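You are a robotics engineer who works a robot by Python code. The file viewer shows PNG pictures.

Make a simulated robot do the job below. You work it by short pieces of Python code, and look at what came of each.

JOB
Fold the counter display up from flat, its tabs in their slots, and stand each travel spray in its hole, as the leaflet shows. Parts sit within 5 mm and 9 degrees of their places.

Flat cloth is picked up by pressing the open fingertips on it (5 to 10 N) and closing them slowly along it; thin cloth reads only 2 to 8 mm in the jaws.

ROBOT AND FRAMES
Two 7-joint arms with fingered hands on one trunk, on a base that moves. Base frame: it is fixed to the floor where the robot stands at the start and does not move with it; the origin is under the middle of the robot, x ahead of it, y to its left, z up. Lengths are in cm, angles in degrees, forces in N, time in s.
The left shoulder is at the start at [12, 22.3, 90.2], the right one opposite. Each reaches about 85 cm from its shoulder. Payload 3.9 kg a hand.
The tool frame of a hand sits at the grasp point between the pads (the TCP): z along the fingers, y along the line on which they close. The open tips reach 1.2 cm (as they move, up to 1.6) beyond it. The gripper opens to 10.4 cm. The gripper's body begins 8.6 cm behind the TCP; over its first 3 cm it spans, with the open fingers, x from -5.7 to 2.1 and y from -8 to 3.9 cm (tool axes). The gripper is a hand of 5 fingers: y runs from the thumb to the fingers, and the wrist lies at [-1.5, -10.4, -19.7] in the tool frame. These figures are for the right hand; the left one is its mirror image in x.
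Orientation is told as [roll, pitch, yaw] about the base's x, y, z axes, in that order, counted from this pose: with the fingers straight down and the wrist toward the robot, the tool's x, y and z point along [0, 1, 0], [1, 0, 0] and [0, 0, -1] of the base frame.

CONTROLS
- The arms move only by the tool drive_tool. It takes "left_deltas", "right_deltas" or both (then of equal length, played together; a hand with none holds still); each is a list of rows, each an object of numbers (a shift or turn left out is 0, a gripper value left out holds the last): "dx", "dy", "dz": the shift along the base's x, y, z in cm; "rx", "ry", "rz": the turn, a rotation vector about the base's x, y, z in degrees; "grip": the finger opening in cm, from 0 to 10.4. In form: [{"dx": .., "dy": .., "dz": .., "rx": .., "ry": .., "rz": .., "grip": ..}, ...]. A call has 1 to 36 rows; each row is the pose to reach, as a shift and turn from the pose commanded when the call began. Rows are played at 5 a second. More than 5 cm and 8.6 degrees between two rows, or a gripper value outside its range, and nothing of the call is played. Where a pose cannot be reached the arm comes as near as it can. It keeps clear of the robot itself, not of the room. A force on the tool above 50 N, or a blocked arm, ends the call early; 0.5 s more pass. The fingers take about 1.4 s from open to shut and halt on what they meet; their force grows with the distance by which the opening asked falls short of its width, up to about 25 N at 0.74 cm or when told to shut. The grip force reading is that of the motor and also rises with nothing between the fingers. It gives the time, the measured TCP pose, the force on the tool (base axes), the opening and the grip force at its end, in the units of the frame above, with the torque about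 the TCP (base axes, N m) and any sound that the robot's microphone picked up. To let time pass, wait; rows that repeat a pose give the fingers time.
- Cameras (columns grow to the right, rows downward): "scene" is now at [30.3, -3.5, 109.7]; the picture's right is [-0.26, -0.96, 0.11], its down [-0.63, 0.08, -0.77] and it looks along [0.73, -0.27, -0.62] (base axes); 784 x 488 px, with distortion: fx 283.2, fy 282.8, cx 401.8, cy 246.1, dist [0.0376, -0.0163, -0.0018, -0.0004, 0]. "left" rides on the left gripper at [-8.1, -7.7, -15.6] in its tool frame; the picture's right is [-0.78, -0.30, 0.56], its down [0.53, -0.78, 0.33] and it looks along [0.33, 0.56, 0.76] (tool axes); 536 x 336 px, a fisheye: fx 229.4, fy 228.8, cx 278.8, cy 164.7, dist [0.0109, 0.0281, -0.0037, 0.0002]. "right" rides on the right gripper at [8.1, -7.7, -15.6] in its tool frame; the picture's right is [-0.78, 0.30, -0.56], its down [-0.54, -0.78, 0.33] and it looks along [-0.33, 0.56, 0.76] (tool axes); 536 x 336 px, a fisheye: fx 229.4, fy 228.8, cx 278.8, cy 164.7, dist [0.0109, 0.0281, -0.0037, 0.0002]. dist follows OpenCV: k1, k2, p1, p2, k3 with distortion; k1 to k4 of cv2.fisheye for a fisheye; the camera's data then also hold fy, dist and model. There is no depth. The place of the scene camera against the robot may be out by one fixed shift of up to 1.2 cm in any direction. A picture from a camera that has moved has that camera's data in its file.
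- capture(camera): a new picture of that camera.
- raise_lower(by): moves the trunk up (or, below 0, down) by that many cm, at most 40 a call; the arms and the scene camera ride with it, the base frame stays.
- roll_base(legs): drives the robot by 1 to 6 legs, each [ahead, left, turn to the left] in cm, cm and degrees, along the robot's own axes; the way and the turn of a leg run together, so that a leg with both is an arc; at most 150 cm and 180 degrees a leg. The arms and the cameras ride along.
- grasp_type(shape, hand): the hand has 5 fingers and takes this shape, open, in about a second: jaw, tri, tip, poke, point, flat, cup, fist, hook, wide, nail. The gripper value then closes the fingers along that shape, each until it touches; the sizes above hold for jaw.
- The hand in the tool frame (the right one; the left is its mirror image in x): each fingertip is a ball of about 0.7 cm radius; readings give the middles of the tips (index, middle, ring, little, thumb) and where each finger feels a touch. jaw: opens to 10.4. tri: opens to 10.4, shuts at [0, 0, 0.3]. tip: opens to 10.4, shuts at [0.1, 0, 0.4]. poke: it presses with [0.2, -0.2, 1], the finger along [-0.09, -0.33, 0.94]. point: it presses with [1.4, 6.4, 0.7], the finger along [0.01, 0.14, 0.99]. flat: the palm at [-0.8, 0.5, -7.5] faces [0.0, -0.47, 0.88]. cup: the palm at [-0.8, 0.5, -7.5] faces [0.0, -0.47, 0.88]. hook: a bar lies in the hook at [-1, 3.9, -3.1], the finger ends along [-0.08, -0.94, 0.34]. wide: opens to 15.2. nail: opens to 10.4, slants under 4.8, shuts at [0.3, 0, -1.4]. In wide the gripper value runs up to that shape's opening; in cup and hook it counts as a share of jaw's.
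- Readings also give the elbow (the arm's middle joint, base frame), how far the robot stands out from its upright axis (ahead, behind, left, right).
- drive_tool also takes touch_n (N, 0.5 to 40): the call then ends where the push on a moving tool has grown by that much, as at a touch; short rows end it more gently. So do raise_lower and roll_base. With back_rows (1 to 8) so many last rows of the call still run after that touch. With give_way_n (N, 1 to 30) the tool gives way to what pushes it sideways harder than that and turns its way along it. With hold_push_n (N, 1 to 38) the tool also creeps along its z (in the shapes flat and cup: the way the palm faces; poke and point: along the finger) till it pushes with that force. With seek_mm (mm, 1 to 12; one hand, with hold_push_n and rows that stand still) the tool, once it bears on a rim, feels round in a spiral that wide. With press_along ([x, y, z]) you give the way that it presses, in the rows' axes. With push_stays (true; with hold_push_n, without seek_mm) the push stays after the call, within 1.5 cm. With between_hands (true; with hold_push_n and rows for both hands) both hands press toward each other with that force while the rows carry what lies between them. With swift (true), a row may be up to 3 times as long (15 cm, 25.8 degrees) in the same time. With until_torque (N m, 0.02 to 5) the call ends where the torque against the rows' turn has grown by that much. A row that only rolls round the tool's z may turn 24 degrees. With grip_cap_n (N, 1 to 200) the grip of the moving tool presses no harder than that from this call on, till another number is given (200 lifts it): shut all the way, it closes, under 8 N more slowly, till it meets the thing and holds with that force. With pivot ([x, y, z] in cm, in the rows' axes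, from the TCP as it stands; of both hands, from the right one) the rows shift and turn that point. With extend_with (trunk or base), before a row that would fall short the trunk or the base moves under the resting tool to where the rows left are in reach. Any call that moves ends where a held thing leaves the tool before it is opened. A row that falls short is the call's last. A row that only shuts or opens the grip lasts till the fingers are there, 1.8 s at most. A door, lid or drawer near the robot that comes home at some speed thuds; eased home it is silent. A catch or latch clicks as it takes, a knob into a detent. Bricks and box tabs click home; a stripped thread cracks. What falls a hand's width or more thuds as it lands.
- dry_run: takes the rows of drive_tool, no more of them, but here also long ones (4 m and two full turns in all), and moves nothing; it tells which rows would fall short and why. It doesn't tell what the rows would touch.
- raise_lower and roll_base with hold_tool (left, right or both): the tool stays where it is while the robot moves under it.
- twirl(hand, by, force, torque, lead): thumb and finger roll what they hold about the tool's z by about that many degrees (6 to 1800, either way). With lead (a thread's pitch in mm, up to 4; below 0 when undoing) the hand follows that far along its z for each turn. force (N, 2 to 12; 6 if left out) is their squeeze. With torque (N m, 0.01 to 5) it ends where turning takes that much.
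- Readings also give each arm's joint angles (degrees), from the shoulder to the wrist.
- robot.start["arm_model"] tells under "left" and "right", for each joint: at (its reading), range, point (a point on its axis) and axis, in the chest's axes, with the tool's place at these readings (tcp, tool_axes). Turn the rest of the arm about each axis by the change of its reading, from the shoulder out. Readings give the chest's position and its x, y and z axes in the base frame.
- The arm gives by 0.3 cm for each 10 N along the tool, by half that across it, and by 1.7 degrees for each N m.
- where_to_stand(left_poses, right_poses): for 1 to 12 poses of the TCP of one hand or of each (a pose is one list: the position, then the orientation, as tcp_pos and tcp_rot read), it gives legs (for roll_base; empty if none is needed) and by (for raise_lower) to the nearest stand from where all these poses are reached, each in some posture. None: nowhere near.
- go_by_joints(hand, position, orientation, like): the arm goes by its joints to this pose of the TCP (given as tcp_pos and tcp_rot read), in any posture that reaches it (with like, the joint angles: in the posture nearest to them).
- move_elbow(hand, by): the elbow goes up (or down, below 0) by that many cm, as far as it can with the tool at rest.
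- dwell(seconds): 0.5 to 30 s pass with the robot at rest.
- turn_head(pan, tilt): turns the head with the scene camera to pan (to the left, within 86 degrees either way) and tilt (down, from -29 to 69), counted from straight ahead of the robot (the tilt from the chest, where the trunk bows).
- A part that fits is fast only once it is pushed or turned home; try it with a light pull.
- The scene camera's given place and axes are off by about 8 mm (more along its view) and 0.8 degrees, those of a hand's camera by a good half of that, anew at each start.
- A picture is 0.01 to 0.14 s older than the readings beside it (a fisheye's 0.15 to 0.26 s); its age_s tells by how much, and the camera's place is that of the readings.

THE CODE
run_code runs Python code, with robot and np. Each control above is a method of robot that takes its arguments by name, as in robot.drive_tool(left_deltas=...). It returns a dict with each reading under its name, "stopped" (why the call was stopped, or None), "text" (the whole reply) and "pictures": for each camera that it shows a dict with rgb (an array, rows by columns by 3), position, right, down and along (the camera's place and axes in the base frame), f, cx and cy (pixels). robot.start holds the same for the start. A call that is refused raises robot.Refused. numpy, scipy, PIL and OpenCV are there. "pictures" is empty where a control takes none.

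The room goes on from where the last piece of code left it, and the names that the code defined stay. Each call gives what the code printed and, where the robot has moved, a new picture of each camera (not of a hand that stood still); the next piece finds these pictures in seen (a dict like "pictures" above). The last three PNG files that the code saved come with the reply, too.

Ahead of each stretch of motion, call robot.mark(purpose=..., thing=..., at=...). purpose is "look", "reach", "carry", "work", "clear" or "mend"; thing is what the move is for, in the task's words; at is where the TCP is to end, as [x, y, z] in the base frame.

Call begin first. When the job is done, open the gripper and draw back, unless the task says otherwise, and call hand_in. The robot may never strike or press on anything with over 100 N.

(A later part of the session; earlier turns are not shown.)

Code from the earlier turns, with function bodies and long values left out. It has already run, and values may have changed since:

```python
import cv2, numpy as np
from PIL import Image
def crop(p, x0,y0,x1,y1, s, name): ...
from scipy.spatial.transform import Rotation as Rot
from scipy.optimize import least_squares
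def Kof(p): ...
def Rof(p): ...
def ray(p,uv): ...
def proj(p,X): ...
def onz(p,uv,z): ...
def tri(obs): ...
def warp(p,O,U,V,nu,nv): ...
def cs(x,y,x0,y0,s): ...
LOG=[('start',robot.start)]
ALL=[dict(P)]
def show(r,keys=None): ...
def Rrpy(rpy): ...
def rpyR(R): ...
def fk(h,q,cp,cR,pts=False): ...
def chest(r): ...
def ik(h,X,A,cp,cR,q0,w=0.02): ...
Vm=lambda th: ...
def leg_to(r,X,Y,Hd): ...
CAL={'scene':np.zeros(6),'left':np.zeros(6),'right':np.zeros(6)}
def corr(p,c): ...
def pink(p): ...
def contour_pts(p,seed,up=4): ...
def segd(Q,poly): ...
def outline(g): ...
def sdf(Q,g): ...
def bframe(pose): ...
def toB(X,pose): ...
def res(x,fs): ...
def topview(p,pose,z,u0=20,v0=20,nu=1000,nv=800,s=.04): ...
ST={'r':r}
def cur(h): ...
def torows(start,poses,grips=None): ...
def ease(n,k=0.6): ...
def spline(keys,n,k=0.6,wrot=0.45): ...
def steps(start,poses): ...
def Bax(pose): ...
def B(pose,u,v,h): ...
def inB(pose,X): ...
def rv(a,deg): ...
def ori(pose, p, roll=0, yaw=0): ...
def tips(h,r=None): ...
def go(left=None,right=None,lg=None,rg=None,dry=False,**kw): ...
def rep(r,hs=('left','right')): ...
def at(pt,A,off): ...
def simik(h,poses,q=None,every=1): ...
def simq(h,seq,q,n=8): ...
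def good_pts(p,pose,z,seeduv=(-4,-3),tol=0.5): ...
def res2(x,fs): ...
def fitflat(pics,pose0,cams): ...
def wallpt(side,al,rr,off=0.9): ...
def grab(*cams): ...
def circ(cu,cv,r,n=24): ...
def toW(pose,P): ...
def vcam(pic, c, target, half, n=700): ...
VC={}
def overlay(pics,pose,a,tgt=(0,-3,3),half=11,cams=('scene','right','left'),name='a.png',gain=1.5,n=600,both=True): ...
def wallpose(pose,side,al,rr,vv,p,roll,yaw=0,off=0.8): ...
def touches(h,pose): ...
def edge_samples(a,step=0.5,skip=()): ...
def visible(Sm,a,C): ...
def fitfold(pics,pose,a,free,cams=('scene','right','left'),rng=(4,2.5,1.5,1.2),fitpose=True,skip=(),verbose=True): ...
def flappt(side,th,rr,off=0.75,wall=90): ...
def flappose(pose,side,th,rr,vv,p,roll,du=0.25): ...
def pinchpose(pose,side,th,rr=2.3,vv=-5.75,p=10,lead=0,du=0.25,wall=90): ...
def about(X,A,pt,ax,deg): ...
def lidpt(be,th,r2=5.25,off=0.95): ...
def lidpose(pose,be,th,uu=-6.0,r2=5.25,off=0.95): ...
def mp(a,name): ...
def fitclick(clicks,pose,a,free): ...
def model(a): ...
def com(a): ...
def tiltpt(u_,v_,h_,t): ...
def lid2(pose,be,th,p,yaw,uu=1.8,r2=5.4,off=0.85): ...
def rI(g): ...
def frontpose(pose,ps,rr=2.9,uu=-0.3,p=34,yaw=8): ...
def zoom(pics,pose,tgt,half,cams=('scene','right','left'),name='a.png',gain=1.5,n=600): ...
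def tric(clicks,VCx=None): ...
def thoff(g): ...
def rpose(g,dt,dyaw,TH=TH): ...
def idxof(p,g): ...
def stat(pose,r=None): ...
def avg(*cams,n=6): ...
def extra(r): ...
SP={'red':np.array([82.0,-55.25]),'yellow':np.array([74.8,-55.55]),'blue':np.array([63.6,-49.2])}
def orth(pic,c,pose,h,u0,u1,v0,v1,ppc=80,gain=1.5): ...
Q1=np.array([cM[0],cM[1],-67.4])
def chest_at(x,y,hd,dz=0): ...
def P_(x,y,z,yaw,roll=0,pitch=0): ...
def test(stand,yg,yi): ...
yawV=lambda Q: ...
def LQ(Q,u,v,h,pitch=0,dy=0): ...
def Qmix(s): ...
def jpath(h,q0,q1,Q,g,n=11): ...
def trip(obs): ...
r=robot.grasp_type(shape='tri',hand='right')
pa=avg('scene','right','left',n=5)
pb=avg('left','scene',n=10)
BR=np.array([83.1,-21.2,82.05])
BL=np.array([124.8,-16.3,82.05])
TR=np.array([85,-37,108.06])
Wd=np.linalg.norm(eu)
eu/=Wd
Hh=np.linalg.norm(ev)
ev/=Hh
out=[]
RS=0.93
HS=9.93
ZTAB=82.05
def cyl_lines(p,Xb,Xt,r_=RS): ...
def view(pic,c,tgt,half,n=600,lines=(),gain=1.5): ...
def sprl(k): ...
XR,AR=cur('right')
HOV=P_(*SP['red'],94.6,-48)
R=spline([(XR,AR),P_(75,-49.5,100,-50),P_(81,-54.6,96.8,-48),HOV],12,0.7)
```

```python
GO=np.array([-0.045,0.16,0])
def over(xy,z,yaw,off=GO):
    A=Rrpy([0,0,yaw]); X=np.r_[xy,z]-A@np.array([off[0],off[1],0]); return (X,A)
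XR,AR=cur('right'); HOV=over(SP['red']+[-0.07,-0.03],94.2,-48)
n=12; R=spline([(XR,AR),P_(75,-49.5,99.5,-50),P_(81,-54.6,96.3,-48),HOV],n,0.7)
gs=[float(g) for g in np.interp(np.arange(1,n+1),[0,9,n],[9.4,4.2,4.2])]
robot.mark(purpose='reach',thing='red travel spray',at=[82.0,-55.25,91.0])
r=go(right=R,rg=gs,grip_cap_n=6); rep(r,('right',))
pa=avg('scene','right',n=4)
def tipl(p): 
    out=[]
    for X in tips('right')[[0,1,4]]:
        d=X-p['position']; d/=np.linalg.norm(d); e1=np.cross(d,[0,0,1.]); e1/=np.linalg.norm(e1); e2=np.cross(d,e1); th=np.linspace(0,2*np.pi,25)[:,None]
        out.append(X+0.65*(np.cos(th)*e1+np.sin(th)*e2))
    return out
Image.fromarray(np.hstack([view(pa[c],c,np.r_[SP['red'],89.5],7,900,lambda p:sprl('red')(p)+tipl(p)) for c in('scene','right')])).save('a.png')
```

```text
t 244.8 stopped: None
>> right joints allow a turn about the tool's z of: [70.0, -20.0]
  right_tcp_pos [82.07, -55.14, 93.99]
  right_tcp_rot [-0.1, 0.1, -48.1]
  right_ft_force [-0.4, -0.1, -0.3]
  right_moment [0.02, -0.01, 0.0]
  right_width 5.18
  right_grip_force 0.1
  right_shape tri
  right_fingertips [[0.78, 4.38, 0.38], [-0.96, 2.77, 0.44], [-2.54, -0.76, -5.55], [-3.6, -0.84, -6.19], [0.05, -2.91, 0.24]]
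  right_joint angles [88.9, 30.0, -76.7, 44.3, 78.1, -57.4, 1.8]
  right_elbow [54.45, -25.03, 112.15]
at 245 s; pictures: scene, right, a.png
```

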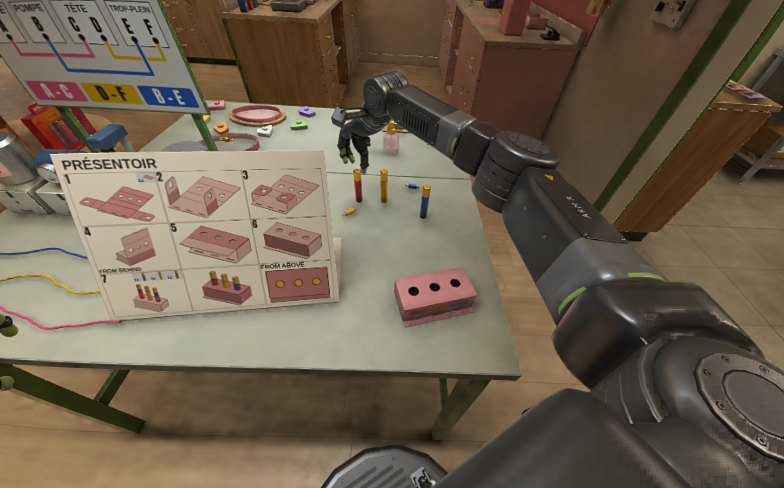

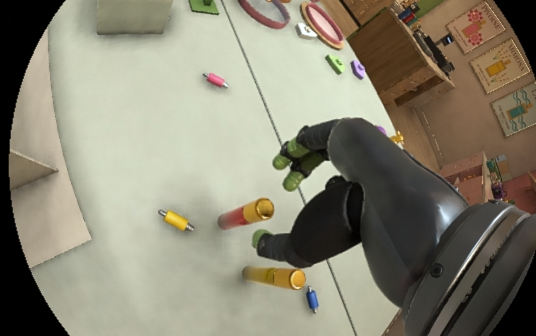

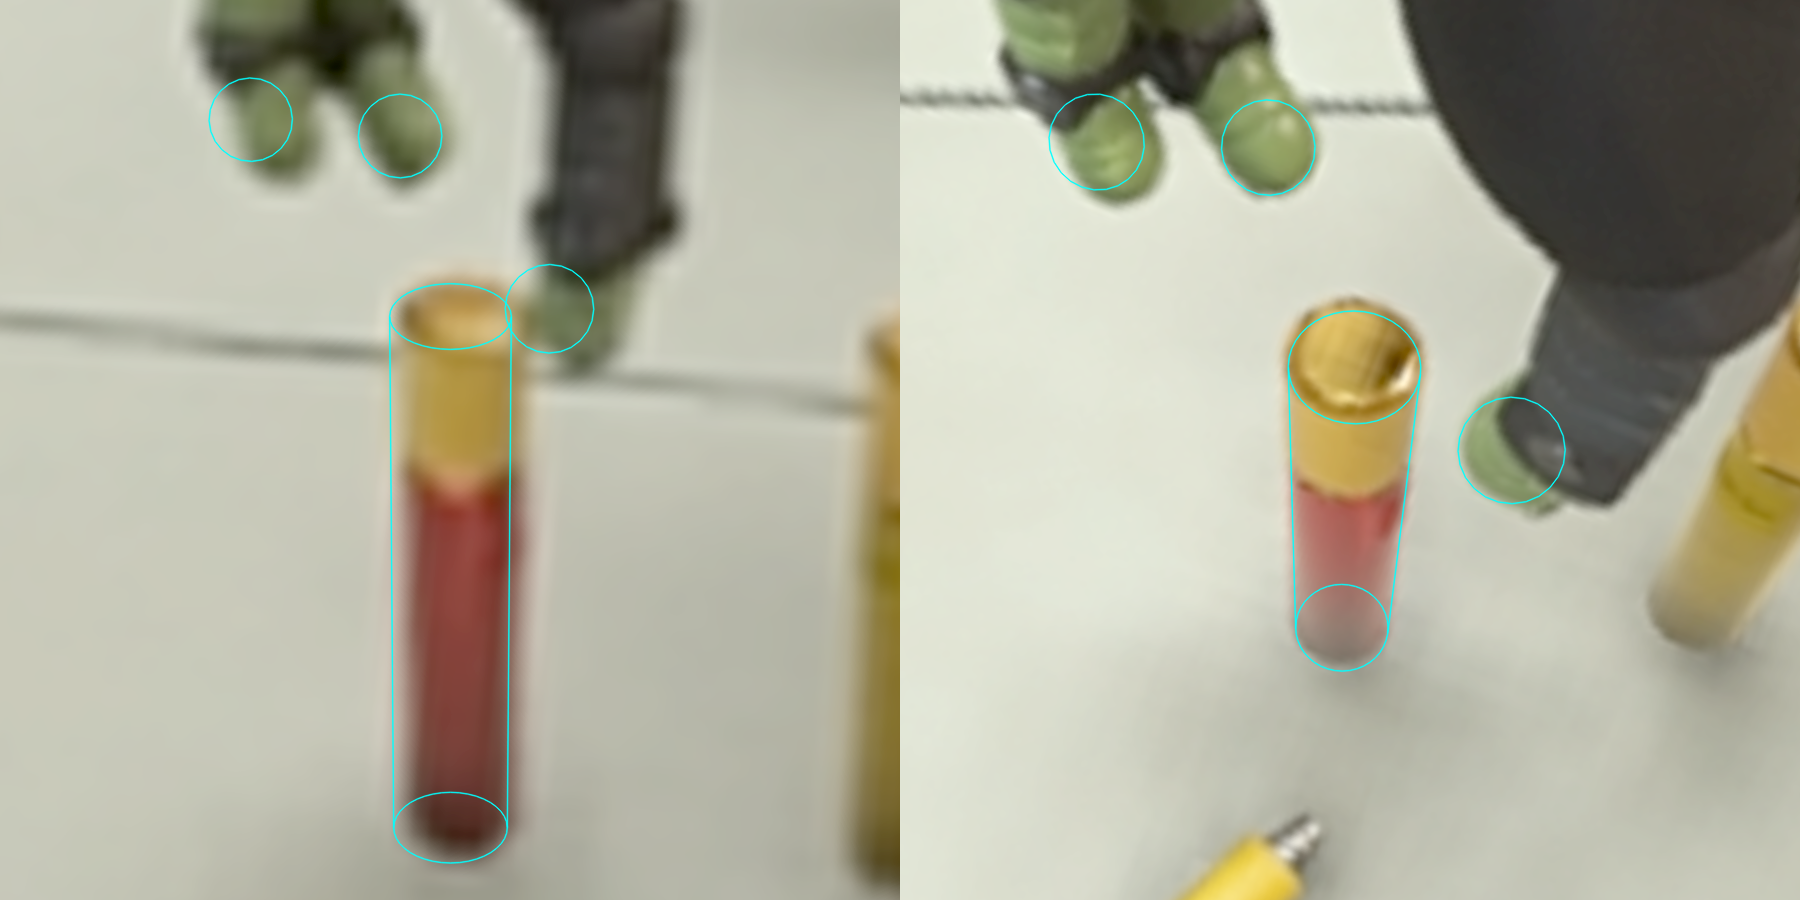

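```python
c_=robot.capture(camera='right'); print(c_['text'])
if 'right_fingertips' in c_: ST['r']=c_
pa=avg('scene','right',n=4)
Image.fromarray(np.hstack([view(pa[c],c,np.r_[SP['red'],92],5,900,lambda p:sprl('red')(p)+tipl(p)) for c in('scene','right')])).save('a.png')
```

```text
taken
at 245 s; pictures: a.png
```

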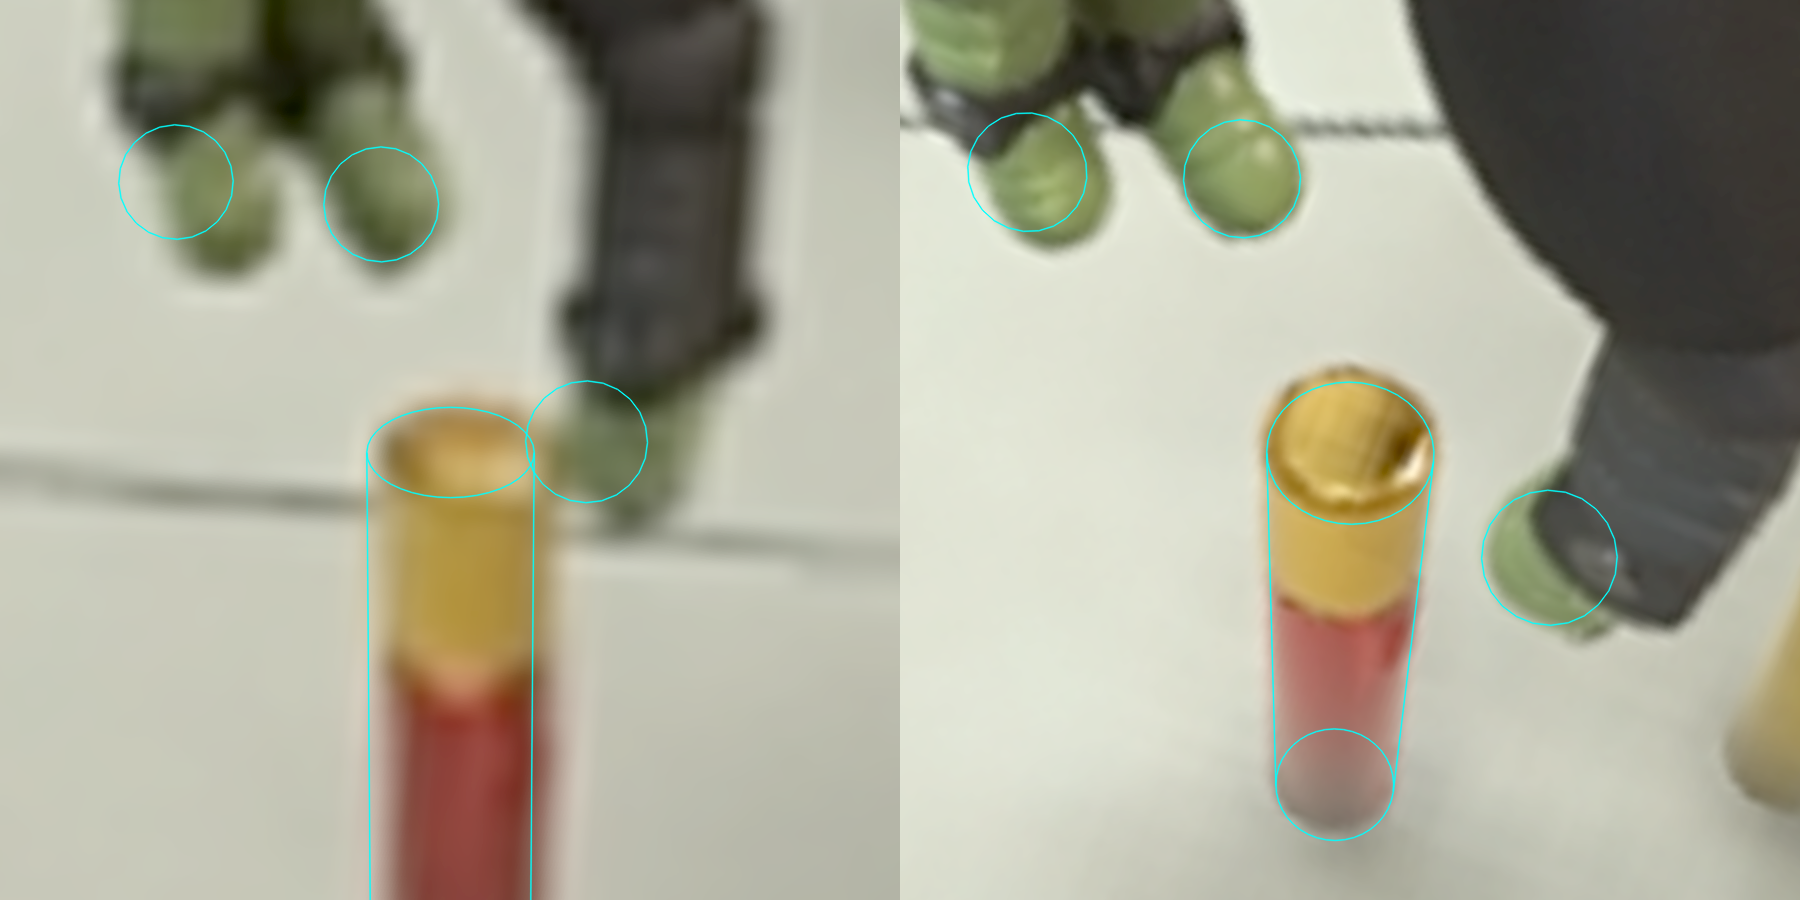

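```python
SP['red']=np.array([81.95,-55.36])
XR,AR=cur('right'); G=over(SP['red'],91.0,-48)
n=6; R=spline([(XR,AR),G],n,0.8)
r=go(right=R,rg=[4.0,3.8,3.6,3.4,3.3,3.3]); rep(r,('right',)); print(G[0])
pa=avg('scene','right',n=4)
Image.fromarray(np.hstack([view(pa[c],c,np.r_[SP['red'],90.5],5,900,lambda p:sprl('red')(p)+tipl(p)) for c in('scene','right')])).save('a.png')
```

```text
t 247.3 stopped: None
>> right joints allow a turn about the tool's z of: [70.0, -20.0]
  right_tcp_pos [81.75, -55.42, 90.97]
  right_tcp_rot [-0.1, 0.1, -48.1]
  right_ft_force [-0.4, 0.4, 0.4]
  right_moment [-0.01, 0.0, -0.04]
  right_width 3.32
  right_grip_force 0.0
  right_shape tri
  right_fingertips [[0.79, 2.26, 0.41], [-0.89, 2.32, 0.37], [-2.54, -0.76, -5.55], [-3.6, -0.84, -6.19], [0.03, -2.36, 0.34]]
  right_joint angles [87.0, 30.1, -79.1, 43.5, 79.8, -53.8, 1.1]
  right_elbow [54.73, -24.99, 110.73]
[ 81.88 -55.21  91.  ]
at 247 s; pictures: scene, right, a.png
```

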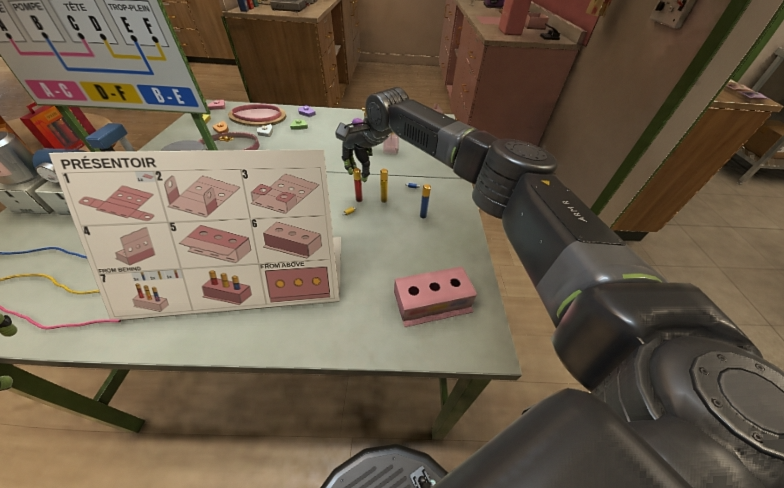

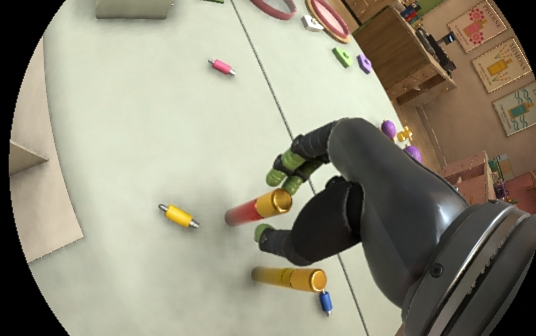

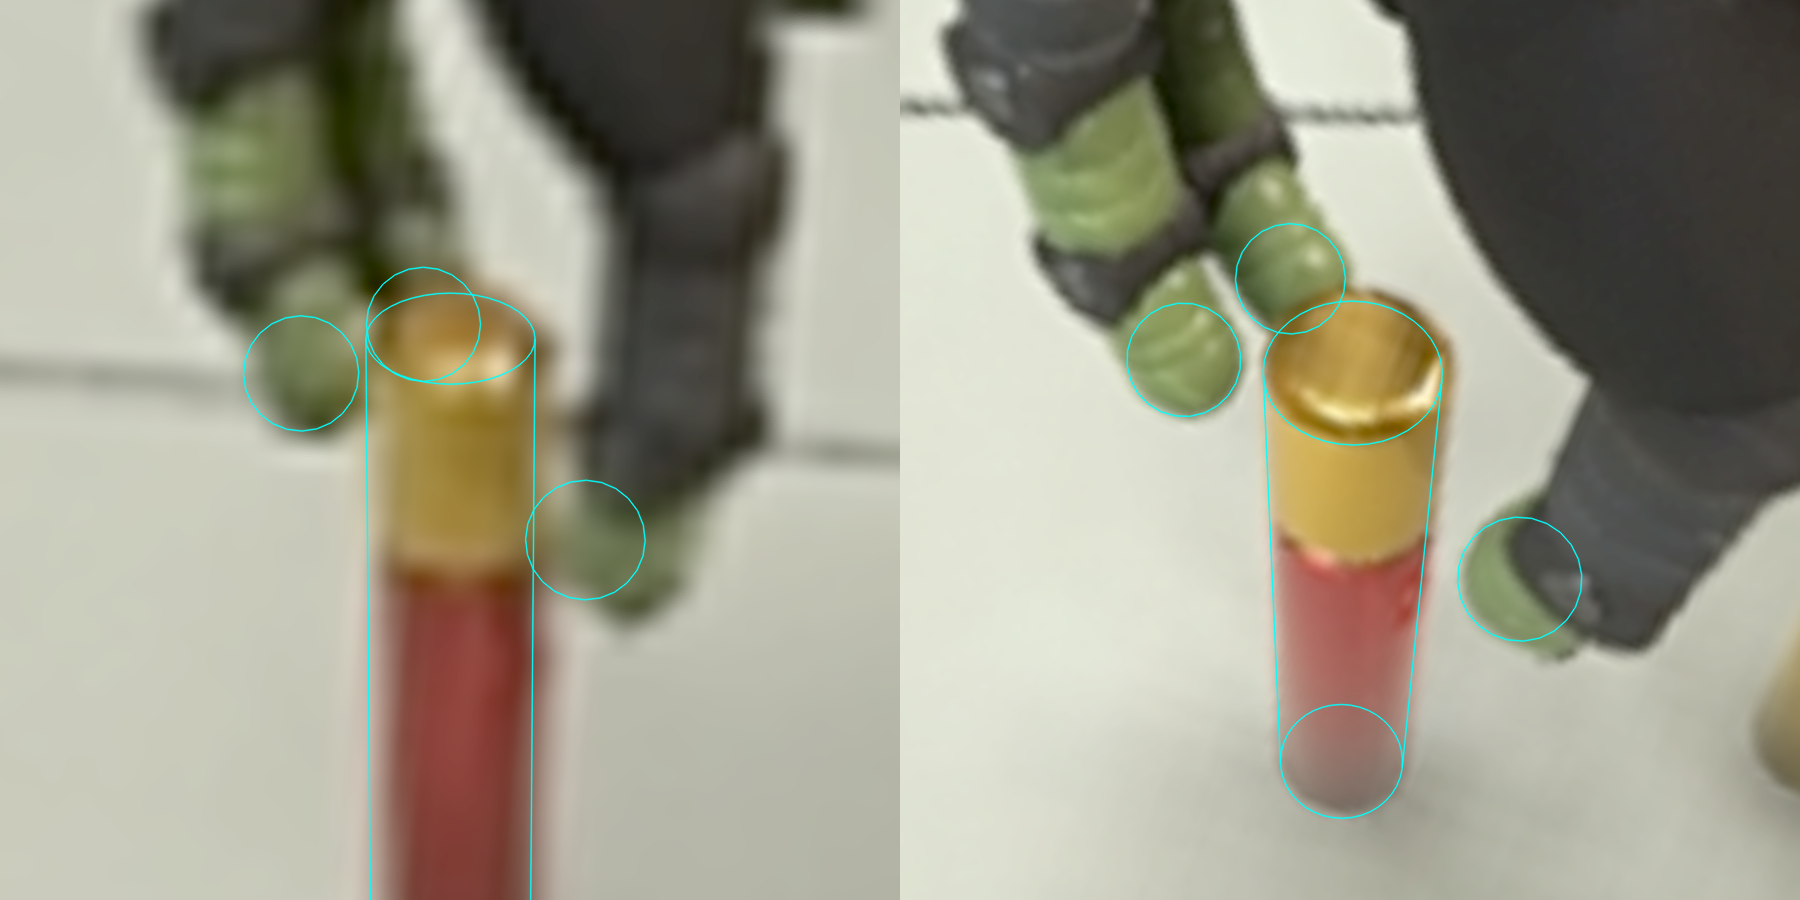

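```python
def camT(pic,r,h='right'):
    X=np.array(r[h+'_tcp_pos']); A=Rrpy(r[h+'_tcp_rot'])
    return A.T@(np.array(pic['position'])-X),A.T@np.array([pic['right'],pic['down'],pic['along']]).T
print(camT(robot.start['pictures']['right'],robot.start)); print(camT(pa['right'],ST['r'])[0])
CT=camT(robot.start['pictures']['right'],robot.start)
def settle(pic=None):
    pic=pic or grab('right')['right']
    Rc=np.array([pic['right'],pic['down'],pic['along']]).T; A=Rot.from_matrix(Rc@CT[1].T).as_matrix(); X=np.array(pic['position'])-A@CT[0]
    ST['r']=dict(ST['r']); ST['r']['right_tcp_pos']=[float(x) for x in X]; ST['r']['right_tcp_rot']=[float(x) for x in rpyR(A)]
    return X,A
X,A=settle(); print(X,rpyR(A))
SP['red']=np.array([81.9,-55.42]); G=over(SP['red'],91.0,-48)
R=spline([(X,A),G],2,0)+[G]*5
r=go(right=R,rg=[3.0,2.6,2.2,1.7,1.0,0.5,0.5],grip_cap_n=6); rep(r,('right',))
pa=avg('scene','right',n=4); X,A=settle(pa['right']); print(X)
Image.fromarray(np.hstack([view(pa[c],c,np.r_[SP['red'],88],6.5,900,lambda p:sprl('red')(p)+tipl(p)) for c in('scene','right')])).save('a.png')
```

```text
(array([  8.2 ,  -7.68, -15.54]), array([[-0.77, -0.54, -0.34],
       [ 0.3 , -0.78,  0.56],
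       [-0.56,  0.33,  0.76]]))
[  8.25  -7.82 -15.56]
[ 81.72 -55.25  90.96] [  0.09   0.09 -48.17]
t 249.8 stopped: None
>> right joints allow a turn about the tool's z of: [70.0, -20.0]
  right_tcp_pos [81.9, -55.32, 91.07]
  right_tcp_rot [-0.1, 0.1, -48.1]
  right_ft_force [0.3, -0.5, -0.1]
  right_mean force [0.26, 0.22, 0.11]
  right_moment [0.0, -0.04, 0.02]
  right_width 1.8
  right_grip_force 4.5
  right_shape tri
  right_fingertips [[0.9, 1.36, 0.31], [-0.91, 1.55, 0.32], [-2.44, -0.62, -6.18], [-3.59, -0.78, -6.83], [0.02, -1.53, 0.27]]
  right_touch [[0.6, 0.97, 0.31], [-0.48, 0.9, 0.34], None, None, [-0.02, -0.86, 0.21]]
  right_joint angles [87.1, 30.0, -79.1, 43.5, 79.7, -53.9, 1.3]
  right_elbow [54.73, -24.99, 110.73]
[ 81.89 -55.37  91.01]
at 250 s; pictures: scene, right, a.png
```

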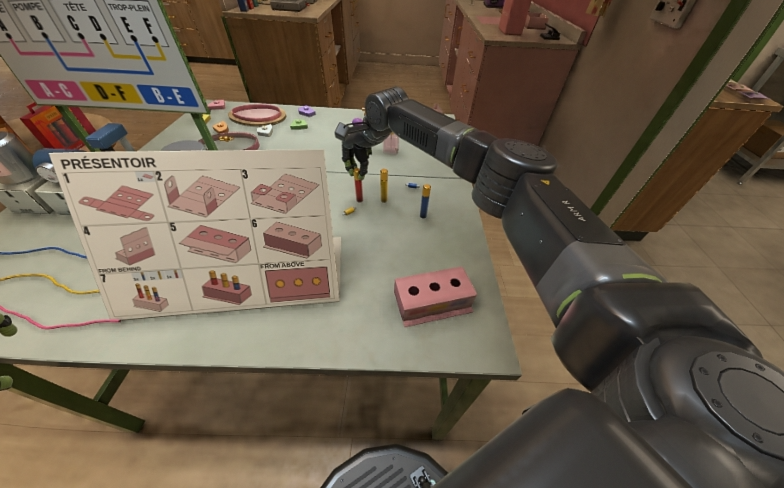

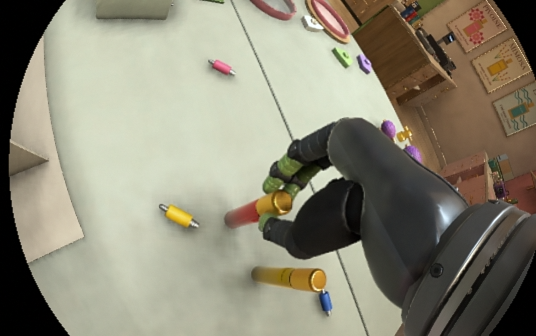

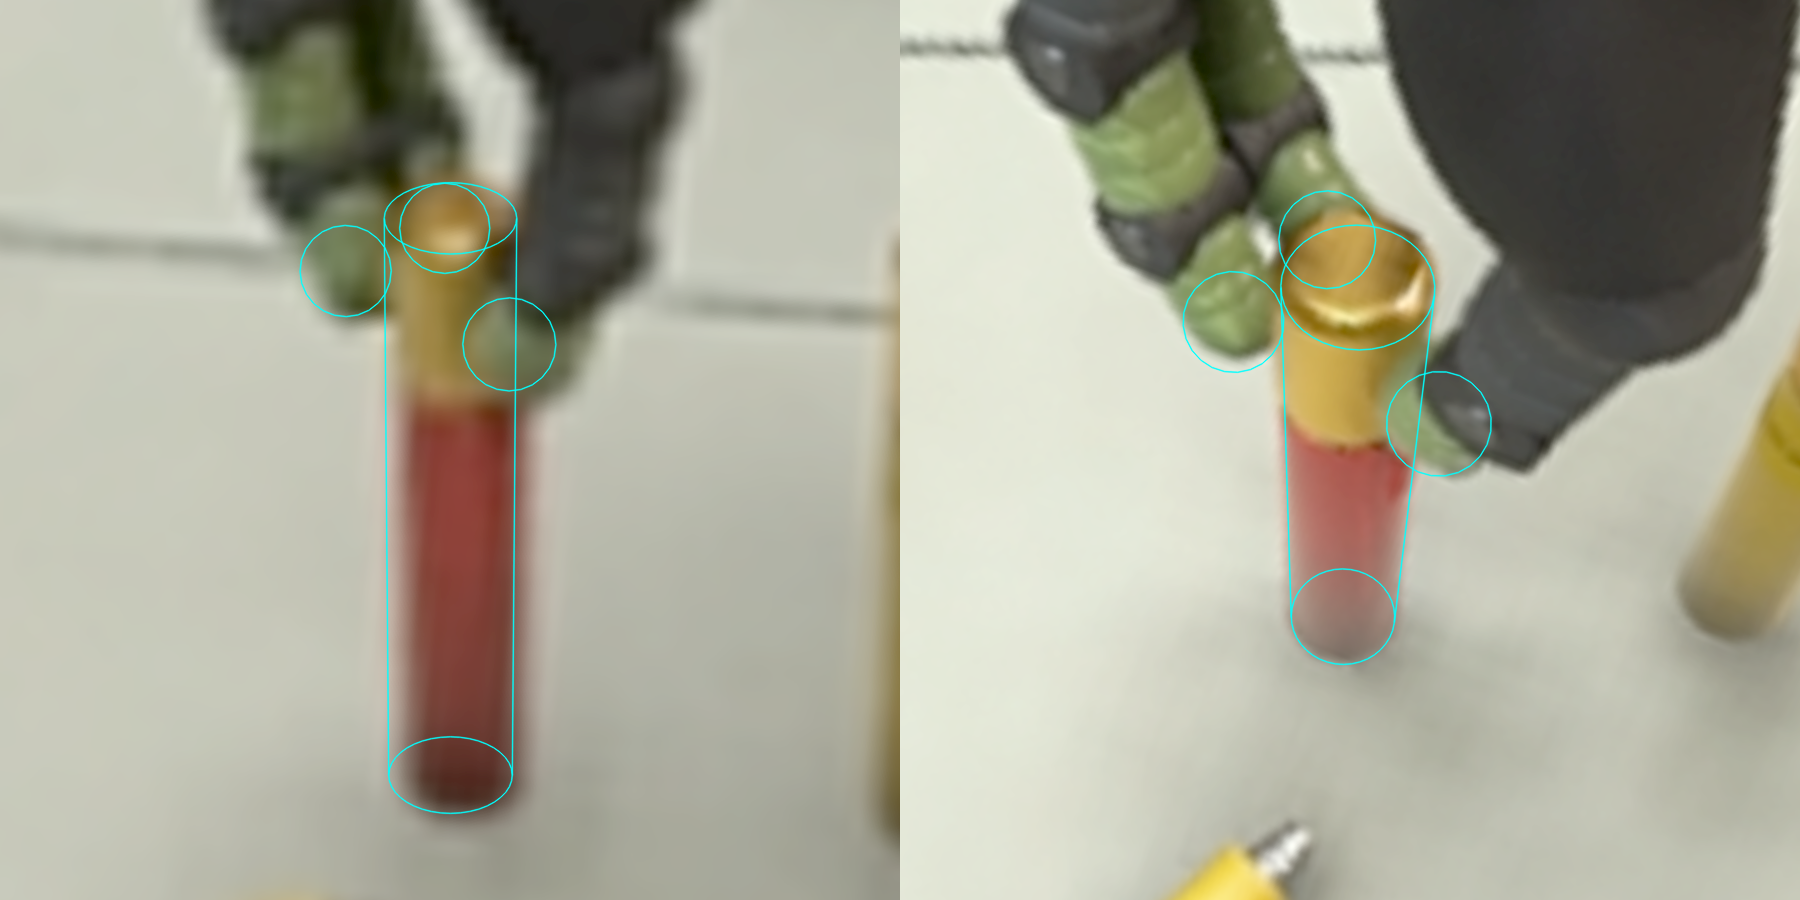

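```python
ZTOP=86.42
def orthW(pic,c,cx,cy,z,half,ppc=60):
    p=corr(pic,CAL[c]); n=int(2*half*ppc)
    return warp(p,np.array([cx+half,cy-half,z]),np.array([-1/ppc,0,0]),np.array([0,1/ppc,0]),n,n)
def holefit(pic,c,xy,z=ZTOP,arc=None,r0=1.1):
    # circle fit of the bright->dark edge on the plane z
    p=corr(pic,CAL[c]); g=cv2.cvtColor(np.asarray(pic['rgb']),cv2.COLOR_RGB2GRAY).astype(np.float32); xy=np.array(xy,float)
    for it in range(4):
        th=np.radians(np.arange(0,360,6)) if arc is None else np.radians(np.arange(arc[0],arc[1],5)); rr=np.linspace(r0-0.6,r0+0.6,61); pts=[]
        for t_ in th:
            X=np.c_[xy[0]+rr*np.cos(t_),xy[1]+rr*np.sin(t_),np.full(len(rr),z)]; uv=proj(p,X).astype(np.float32)
            v=cv2.remap(g,uv[:,0][None],uv[:,1][None],cv2.INTER_CUBIC)[0]; lo,hi=v[:12].mean(),v[-10:].mean(); m=(lo+hi)/2
            k=np.where((v[:-1]<m)&(v[1:]>=m))[0]
            if len(k) and hi-lo>15: k=k[-1]; pts.append(xy+(rr[k]+(m-v[k])/(v[k+1]-v[k])*(rr[1]-rr[0]))*np.array([np.cos(t_),np.sin(t_)]))
        pts=np.array(pts); s_=least_squares(lambda x:np.linalg.norm(pts-x[:2],axis=1)-x[2],[*xy,r0],loss='soft_l1',f_scale=0.03); xy=s_.x[:2]
    return s_.x.round(3),round(float(np.std(s_.fun)),3)
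HO={'red':np.array([67.4,-21.22]),'yellow':np.array([63.04,-22.33]),'blue':np.array([58.7,-23.51])}
for nm,S,c in[('right@stand',ALL[-1],'right'),('scene@stand',ALL[-1],'scene'),('scene now',pa,'scene'),('right before',ALL[-2],'right'),('left before',ALL[-2],'left')]:
    print(nm,[holefit(S[c],c,HO[k]) for k in HO])
XR,AR=cur('right'); cp,cR=chest(ST['r'])
HOV=over(HO['red'],96.1,-28)
keys=[(XR,AR),(XR+[-0.1,0.1,2.5],AR),P_(79.5,-51,96.3,-46),P_(73,-39,97.8,-39),P_(68,-24.5,97.5,-30),HOV]
R=spline(keys,20,0.8); print(steps((XR,AR),R)); simik('right',R+[over(HO['red'],91.1,-28)],every=5)
print(min(np.linalg.norm(X+A@[8.1,-7.7,-15.6]-TR) for X,A in R))
d=go(right=R+[over(HO['red'],91.1,-28)],dry=True)
```

```text
right@stand [(array([ 67.34, -21.11,   1.11]), 0.014), (array([ 62.96, -22.26,   1.11]), 0.014), (array([ 58.58, -23.45,   1.07]), 0.027)]
scene@stand [(array([ 67.14, -21.5 ,   1.08]), 0.019), (array([ 62.78, -22.61,   1.05]), 0.027), (array([ 58.39, -23.77,   1.03]), 0.028)]
scene now [(array([ 67.13, -21.5 ,   1.08]), 0.016), (array([ 62.78, -22.61,   1.06]), 0.028), (array([ 58.4 , -23.77,   1.03]), 0.029)]
right before [(array([ 67.45, -21.21,   1.06]), 0.032), (array([ 63.07, -22.29,   1.05]), 0.037), (array([ 58.64, -23.47,   1.01]), 0.078)]
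left before [(array([ 67.51, -20.98,   1.06]), 0.017), (array([ 63.2 , -22.09,   1.02]), 0.033), (array([ 58.88, -23.2 ,   1.01]), 0.043)]
(np.float64(2.8918291654859702), np.float64(1.6462042664084902))
4 [ 91.  39. -79.  61.  79. -60.   8.] 0.0 [ 49.54 -24.82 112.7 ]
9 [ 90.  61. -79.  98.  78. -63.  19.] 0.0 [ 37.74 -21.32 113.14]
14 [ 89.  77. -78. 126.  80. -63.  24.] 0.0 [ 30.12 -15.87 113.59]
19 [ 88.  84. -79. 139.  78. -60.  27.] 0.0 [ 27.46 -13.   113.7 ]
6.8420378838102085
every row is in reach
right fingertips at the last pose, as now bent (base frame): [[69.0, -20.9, 90.8], [68.2, -22.6, 90.8], [65.6, -23.0, 97.3], [65.0, -24.0, 97.9], [66.0, -20.4, 90.9]]
at 250 s; pictures: scene
```

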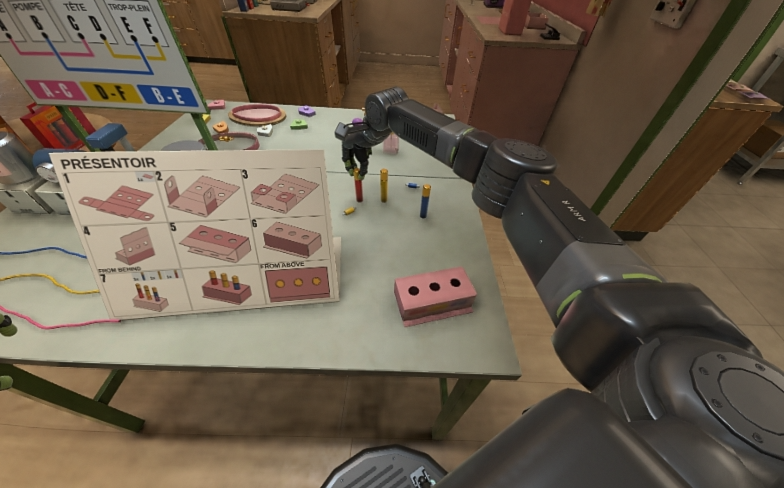

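```python
HO={'red':np.array([67.36,-21.15]),'yellow':np.array([62.99,-22.28]),'blue':np.array([58.62,-23.44])}
GO=np.array([0.0,0.06,0])
HOV=over(HO['red'],96.2,-26,GO)
keys=[(XR,AR),(XR+[-0.1,0.1,2.5],AR),P_(79,-51.5,96.6,-45),P_(71.8,-39.5,98,-37),P_(67.8,-24.5,97.6,-28),HOV]
R=spline(keys,21,0.9)+[HOV]
robot.mark(purpose='carry',thing='red travel spray',at=[float(HO['red'][0]),float(HO['red'][1]),91.2])
r=go(right=R); rep(r,('right',))
pa=avg('scene','right',n=6); X,A=settle(pa['right']); print(X,rpyR(A))
def heldl(Lb=8.97,off=(0,0.06),offb=None):
    X,A=cur('right'); offb=off if offb is None else offb
    return lambda p: cyl_lines(p,X+A@[offb[0],offb[1],Lb],X+A@[off[0],off[1],Lb-HS],0.9)
def holel(k): 
    th=np.linspace(0,2*np.pi,41); return [np.c_[HO[k][0]+1.1*np.cos(th),HO[k][1]+1.1*np.sin(th),np.full(41,ZTOP)]]
tg_=np.r_[HO['red'],87]
Image.fromarray(np.vstack([np.hstack([view(pa[c],c,tg_,3.5,800) for c in('scene','right')]),np.hstack([view(pa[c],c,tg_,3.5,800,lambda p:heldl()(p)+holel('red')+holel('yellow')) for c in('scene','right')])])).save('a.png')
```

```text
t 255.0 stopped: None
>> right joints allow a turn about the tool's z of: [10.0, -210.0]
  right_tcp_pos [67.33, -21.1, 96.12]
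  right_tcp_rot [-0.2, -0.2, -25.8]
  right_ft_force [0.1, 0.2, 0.0]
  right_moment [-0.01, 0.06, 0.0]
  right_width 1.31
  right_grip_force 5.4
  right_shape tri
  right_fingertips [[0.8, 1.41, 0.39], [-0.83, 1.43, 0.41], [-2.52, -0.36, -6.49], [-3.75, -0.6, -6.98], [0.0, -1.49, 0.27]]
  right_touch [[0.63, 0.99, 0.36], [-0.56, 0.97, 0.41], None, None, [0.03, -0.82, 0.32]]
  right_joint angles [85.0, 83.7, -75.2, 138.9, 79.3, -60.1, 24.4]
  right_elbow [27.47, -13.56, 113.27]
[ 67.34 -21.18  96.02] [  0.07  -0.28 -25.85]
at 255 s; pictures: scene, right, a.png
```

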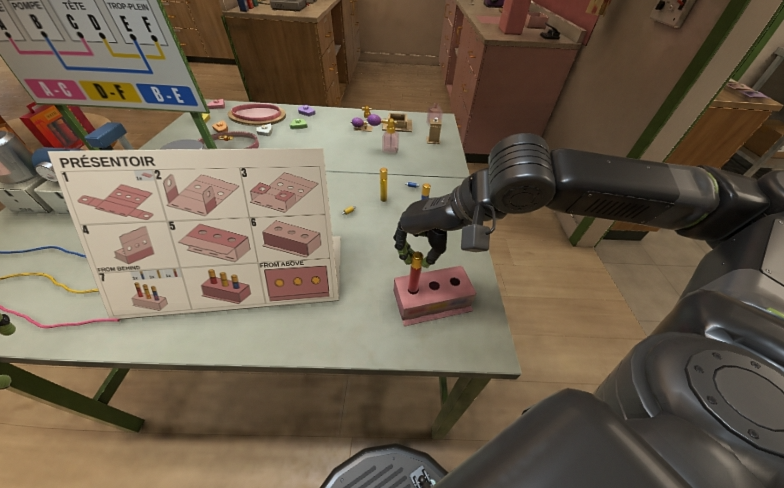

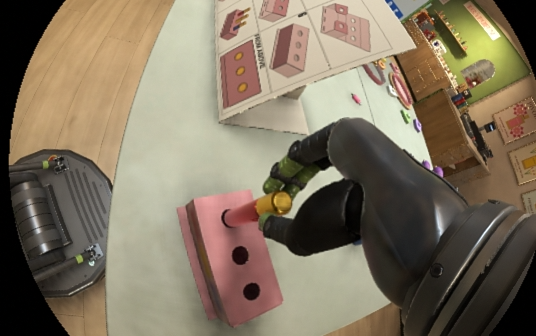

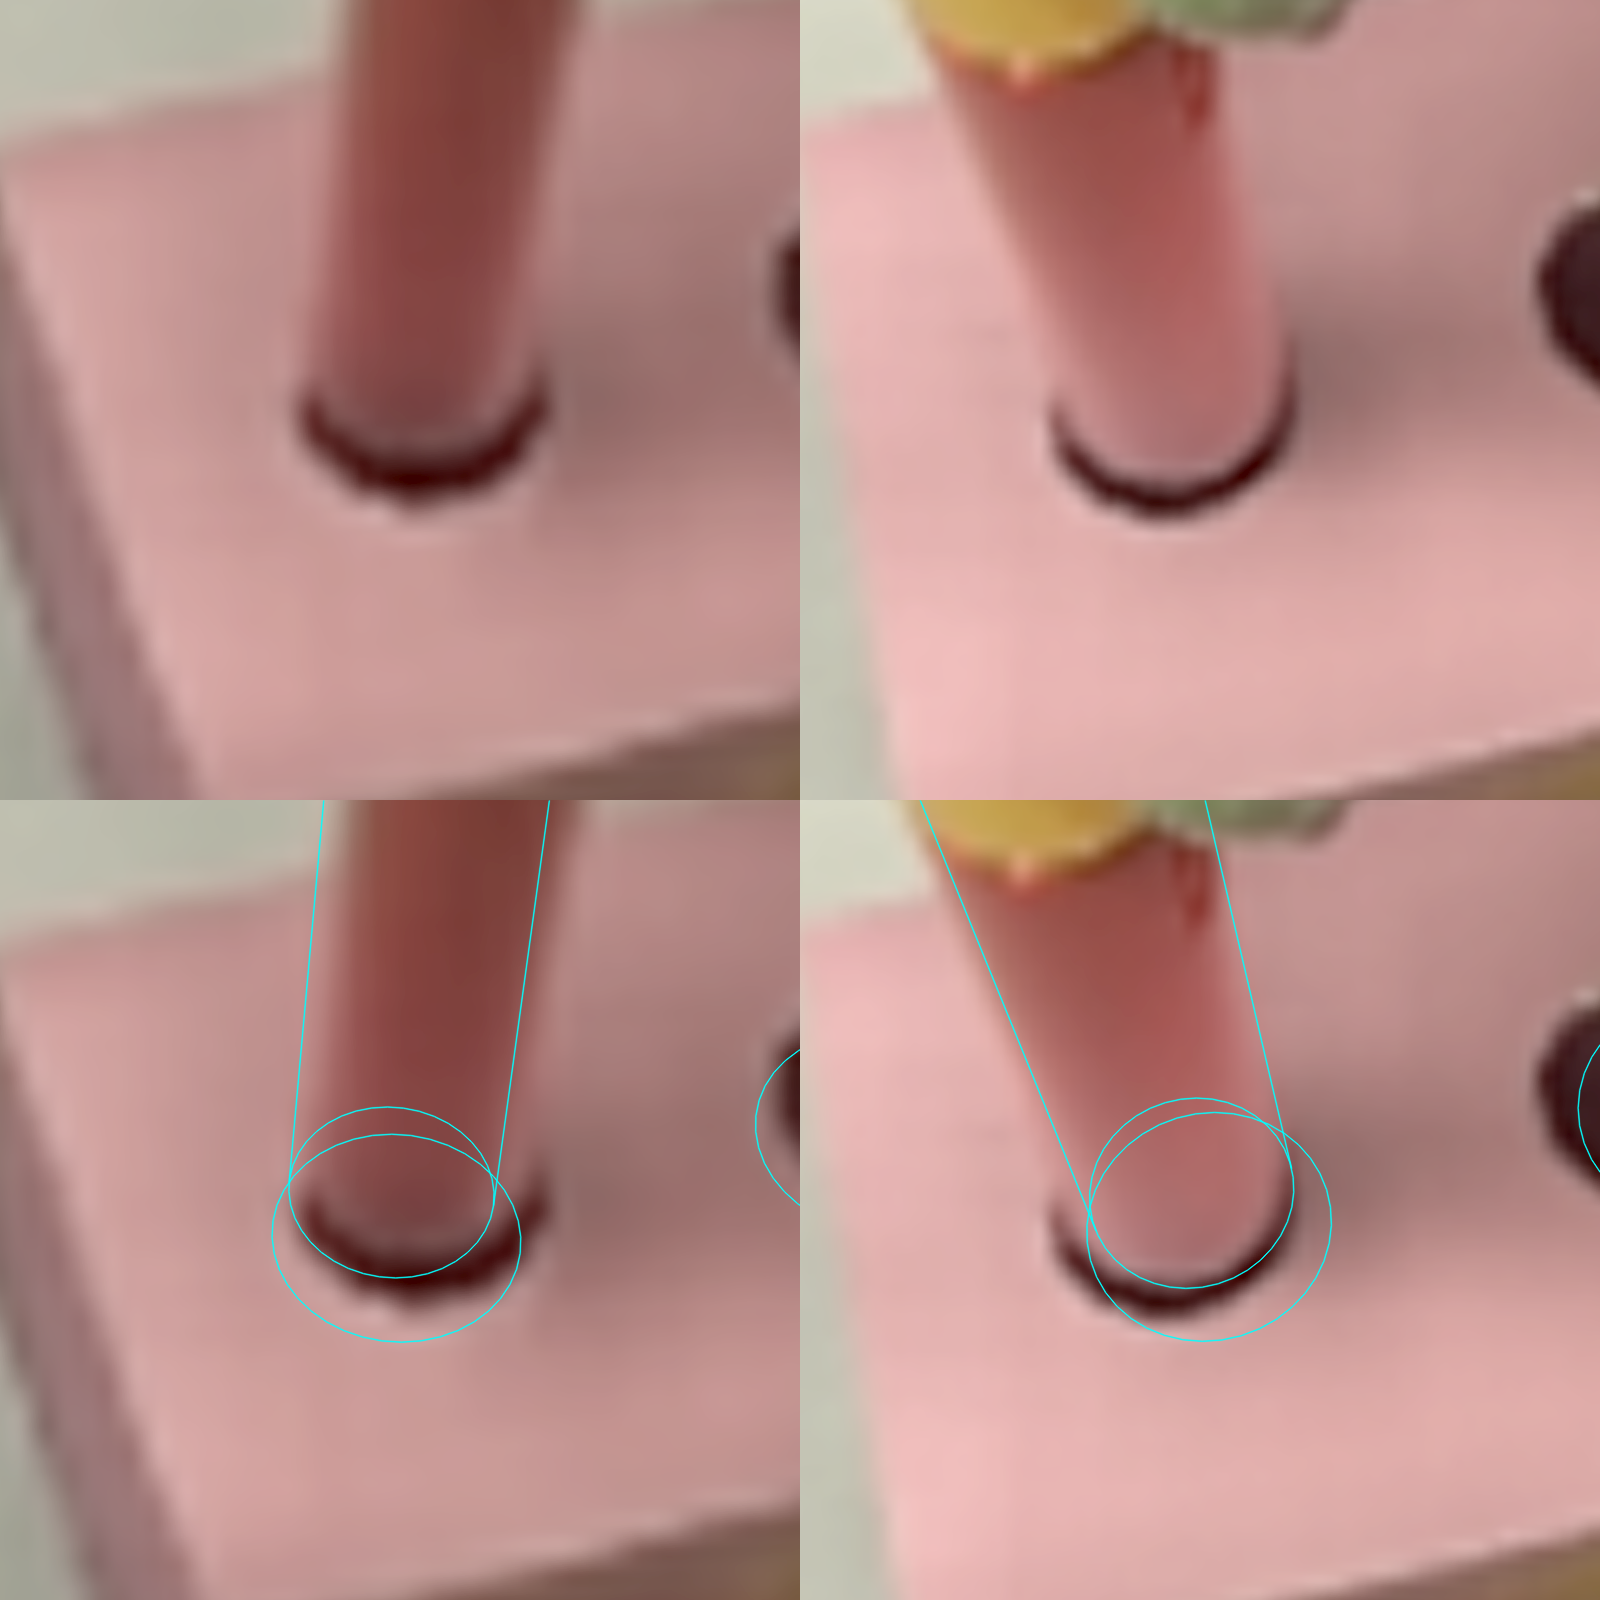

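```python
def crescent(pic,c,xy,z):
    # outer (hole) and inner (spray foot) edges of the dark crescent, on the plane z
    p=corr(pic,CAL[c]); g=np.asarray(pic['rgb']).astype(np.float32)@np.array([.4,.4,.2],np.float32); xy=np.array(xy,float)
    az=np.degrees(np.arctan2(*(p['position'][:2]-xy)[::-1]))
    for it in range(3):
        rr=np.linspace(0.2,1.7,76); po=[];pi_=[];dk=[]
        for t_ in np.radians(az+np.arange(-85,86,5)):
            d=np.array([np.cos(t_),np.sin(t_)]); X=np.c_[xy+rr[:,None]*d,np.full(len(rr),z)]; uv=proj(p,X).astype(np.float32)
            v=cv2.remap(g,uv[:,0][None],uv[:,1][None],cv2.INTER_CUBIC)[0]; k=np.argmin(np.where((rr>0.55)&(rr<1.35),v,999))
            dk.append((t_,rr[k],v[k],v[-8:].mean(),v[max(0,k-22):max(1,k-14)].mean(),v))
        lo=min(x[2] for x in dk)
        for t_,rk,vk,ho,hi,v in dk:
            d=np.array([np.cos(t_),np.sin(t_)]); k=np.argmin(abs(rr-rk))
            mo=(ho+lo)/2; mi=(hi+lo)/2
            if vk<mo:
                j=k+np.argmax(v[k:]>=mo); po.append(xy+d*np.interp(mo,v[j-1:j+1],rr[j-1:j+1]))
            if vk<mi:
                j=k-np.argmax(v[k::-1]>=mi); pi_.append(xy+d*np.interp(-mi,-v[j:j+2],rr[j:j+2]))
        po=np.array(po); pi_=np.array(pi_)
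        fo=least_squares(lambda x:np.r_[np.linalg.norm(po-x[:2],axis=1)-x[2],3*(x[2]-1.09)],[*xy,1.1],loss='soft_l1',f_scale=.05); xy=fo.x[:2]
    fi=least_squares(lambda x:np.r_[np.linalg.norm(pi_-x[:2],axis=1)-x[2],3*(x[2]-0.92)],[*xy,.9],loss='soft_l1',f_scale=.05)
    sl=(p['position'][:2]-fi.x[:2])/(p['position'][2]-z)
    return fo.x,fi.x,sl,(len(po),len(pi_))
for c in('scene','right'):
    hy=holefit(pa[c],c,HO['yellow'],86.65)[0]; hb=holefit(pa[c],c,HO['blue'],86.65)[0]
    x0=hy[:2]+(HO['red']-HO['yellow']); fo,fi,sl,n_=crescent(pa[c],c,x0,86.65)
    print(c,'yellow',hy,'blue',hb,'pred red',x0,'hole',fo.round(3),'foot',fi.round(3),'slope',sl.round(2),n_)
    for dz in(0.3,0.45,0.6): print('   dz',dz,'hole-foot',(fo[:2]-(fi[:2]+sl*dz)).round(3))
# box height from the level view of the front wall
pL=corr(ALL[7]['left'],CAL['left']); o,U,V,Z=Bax(Q1); ppc=100
im=warp(pL,B(Q1,9,-3.8,5.5),-U/ppc,-Z/ppc,18*ppc,7*ppc); Image.fromarray((255*np.clip(im/255.,0,1)**(1/1.8)).astype(np.uint8)).save('a.png'); print(inB(Q1,pL['position']))
```

```text
scene yellow [ 62.83 -22.47   1.08] blue [ 58.46 -23.62   1.04] pred red [ 67.2  -21.34] hole [ 67.17 -21.36   1.07] foot [ 67.2  -21.67   0.94] slope [0.09 0.68] (35, 32)
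   dz 0.3 hole-foot [-0.06  0.1 ]
   dz 0.45 hole-foot [-0.07  0.  ]
   dz 0.6 hole-foot [-0.09 -0.1 ]
right yellow [ 63.36 -22.32   1.06] blue [ 59.02 -23.48   1.06] pred red [ 67.73 -21.19] hole [ 67.66 -21.26   1.1 ] foot [ 67.66 -21.44   0.96] slope [-0.16  0.42] (32, 34)
   dz 0.3 hole-foot [0.05 0.06]
   dz 0.45 hole-foot [ 0.07 -0.01]
   dz 0.6 hole-foot [ 0.1  -0.07]
[-10.12 -22.56   5.61]
at 255 s; pictures: a.png
```

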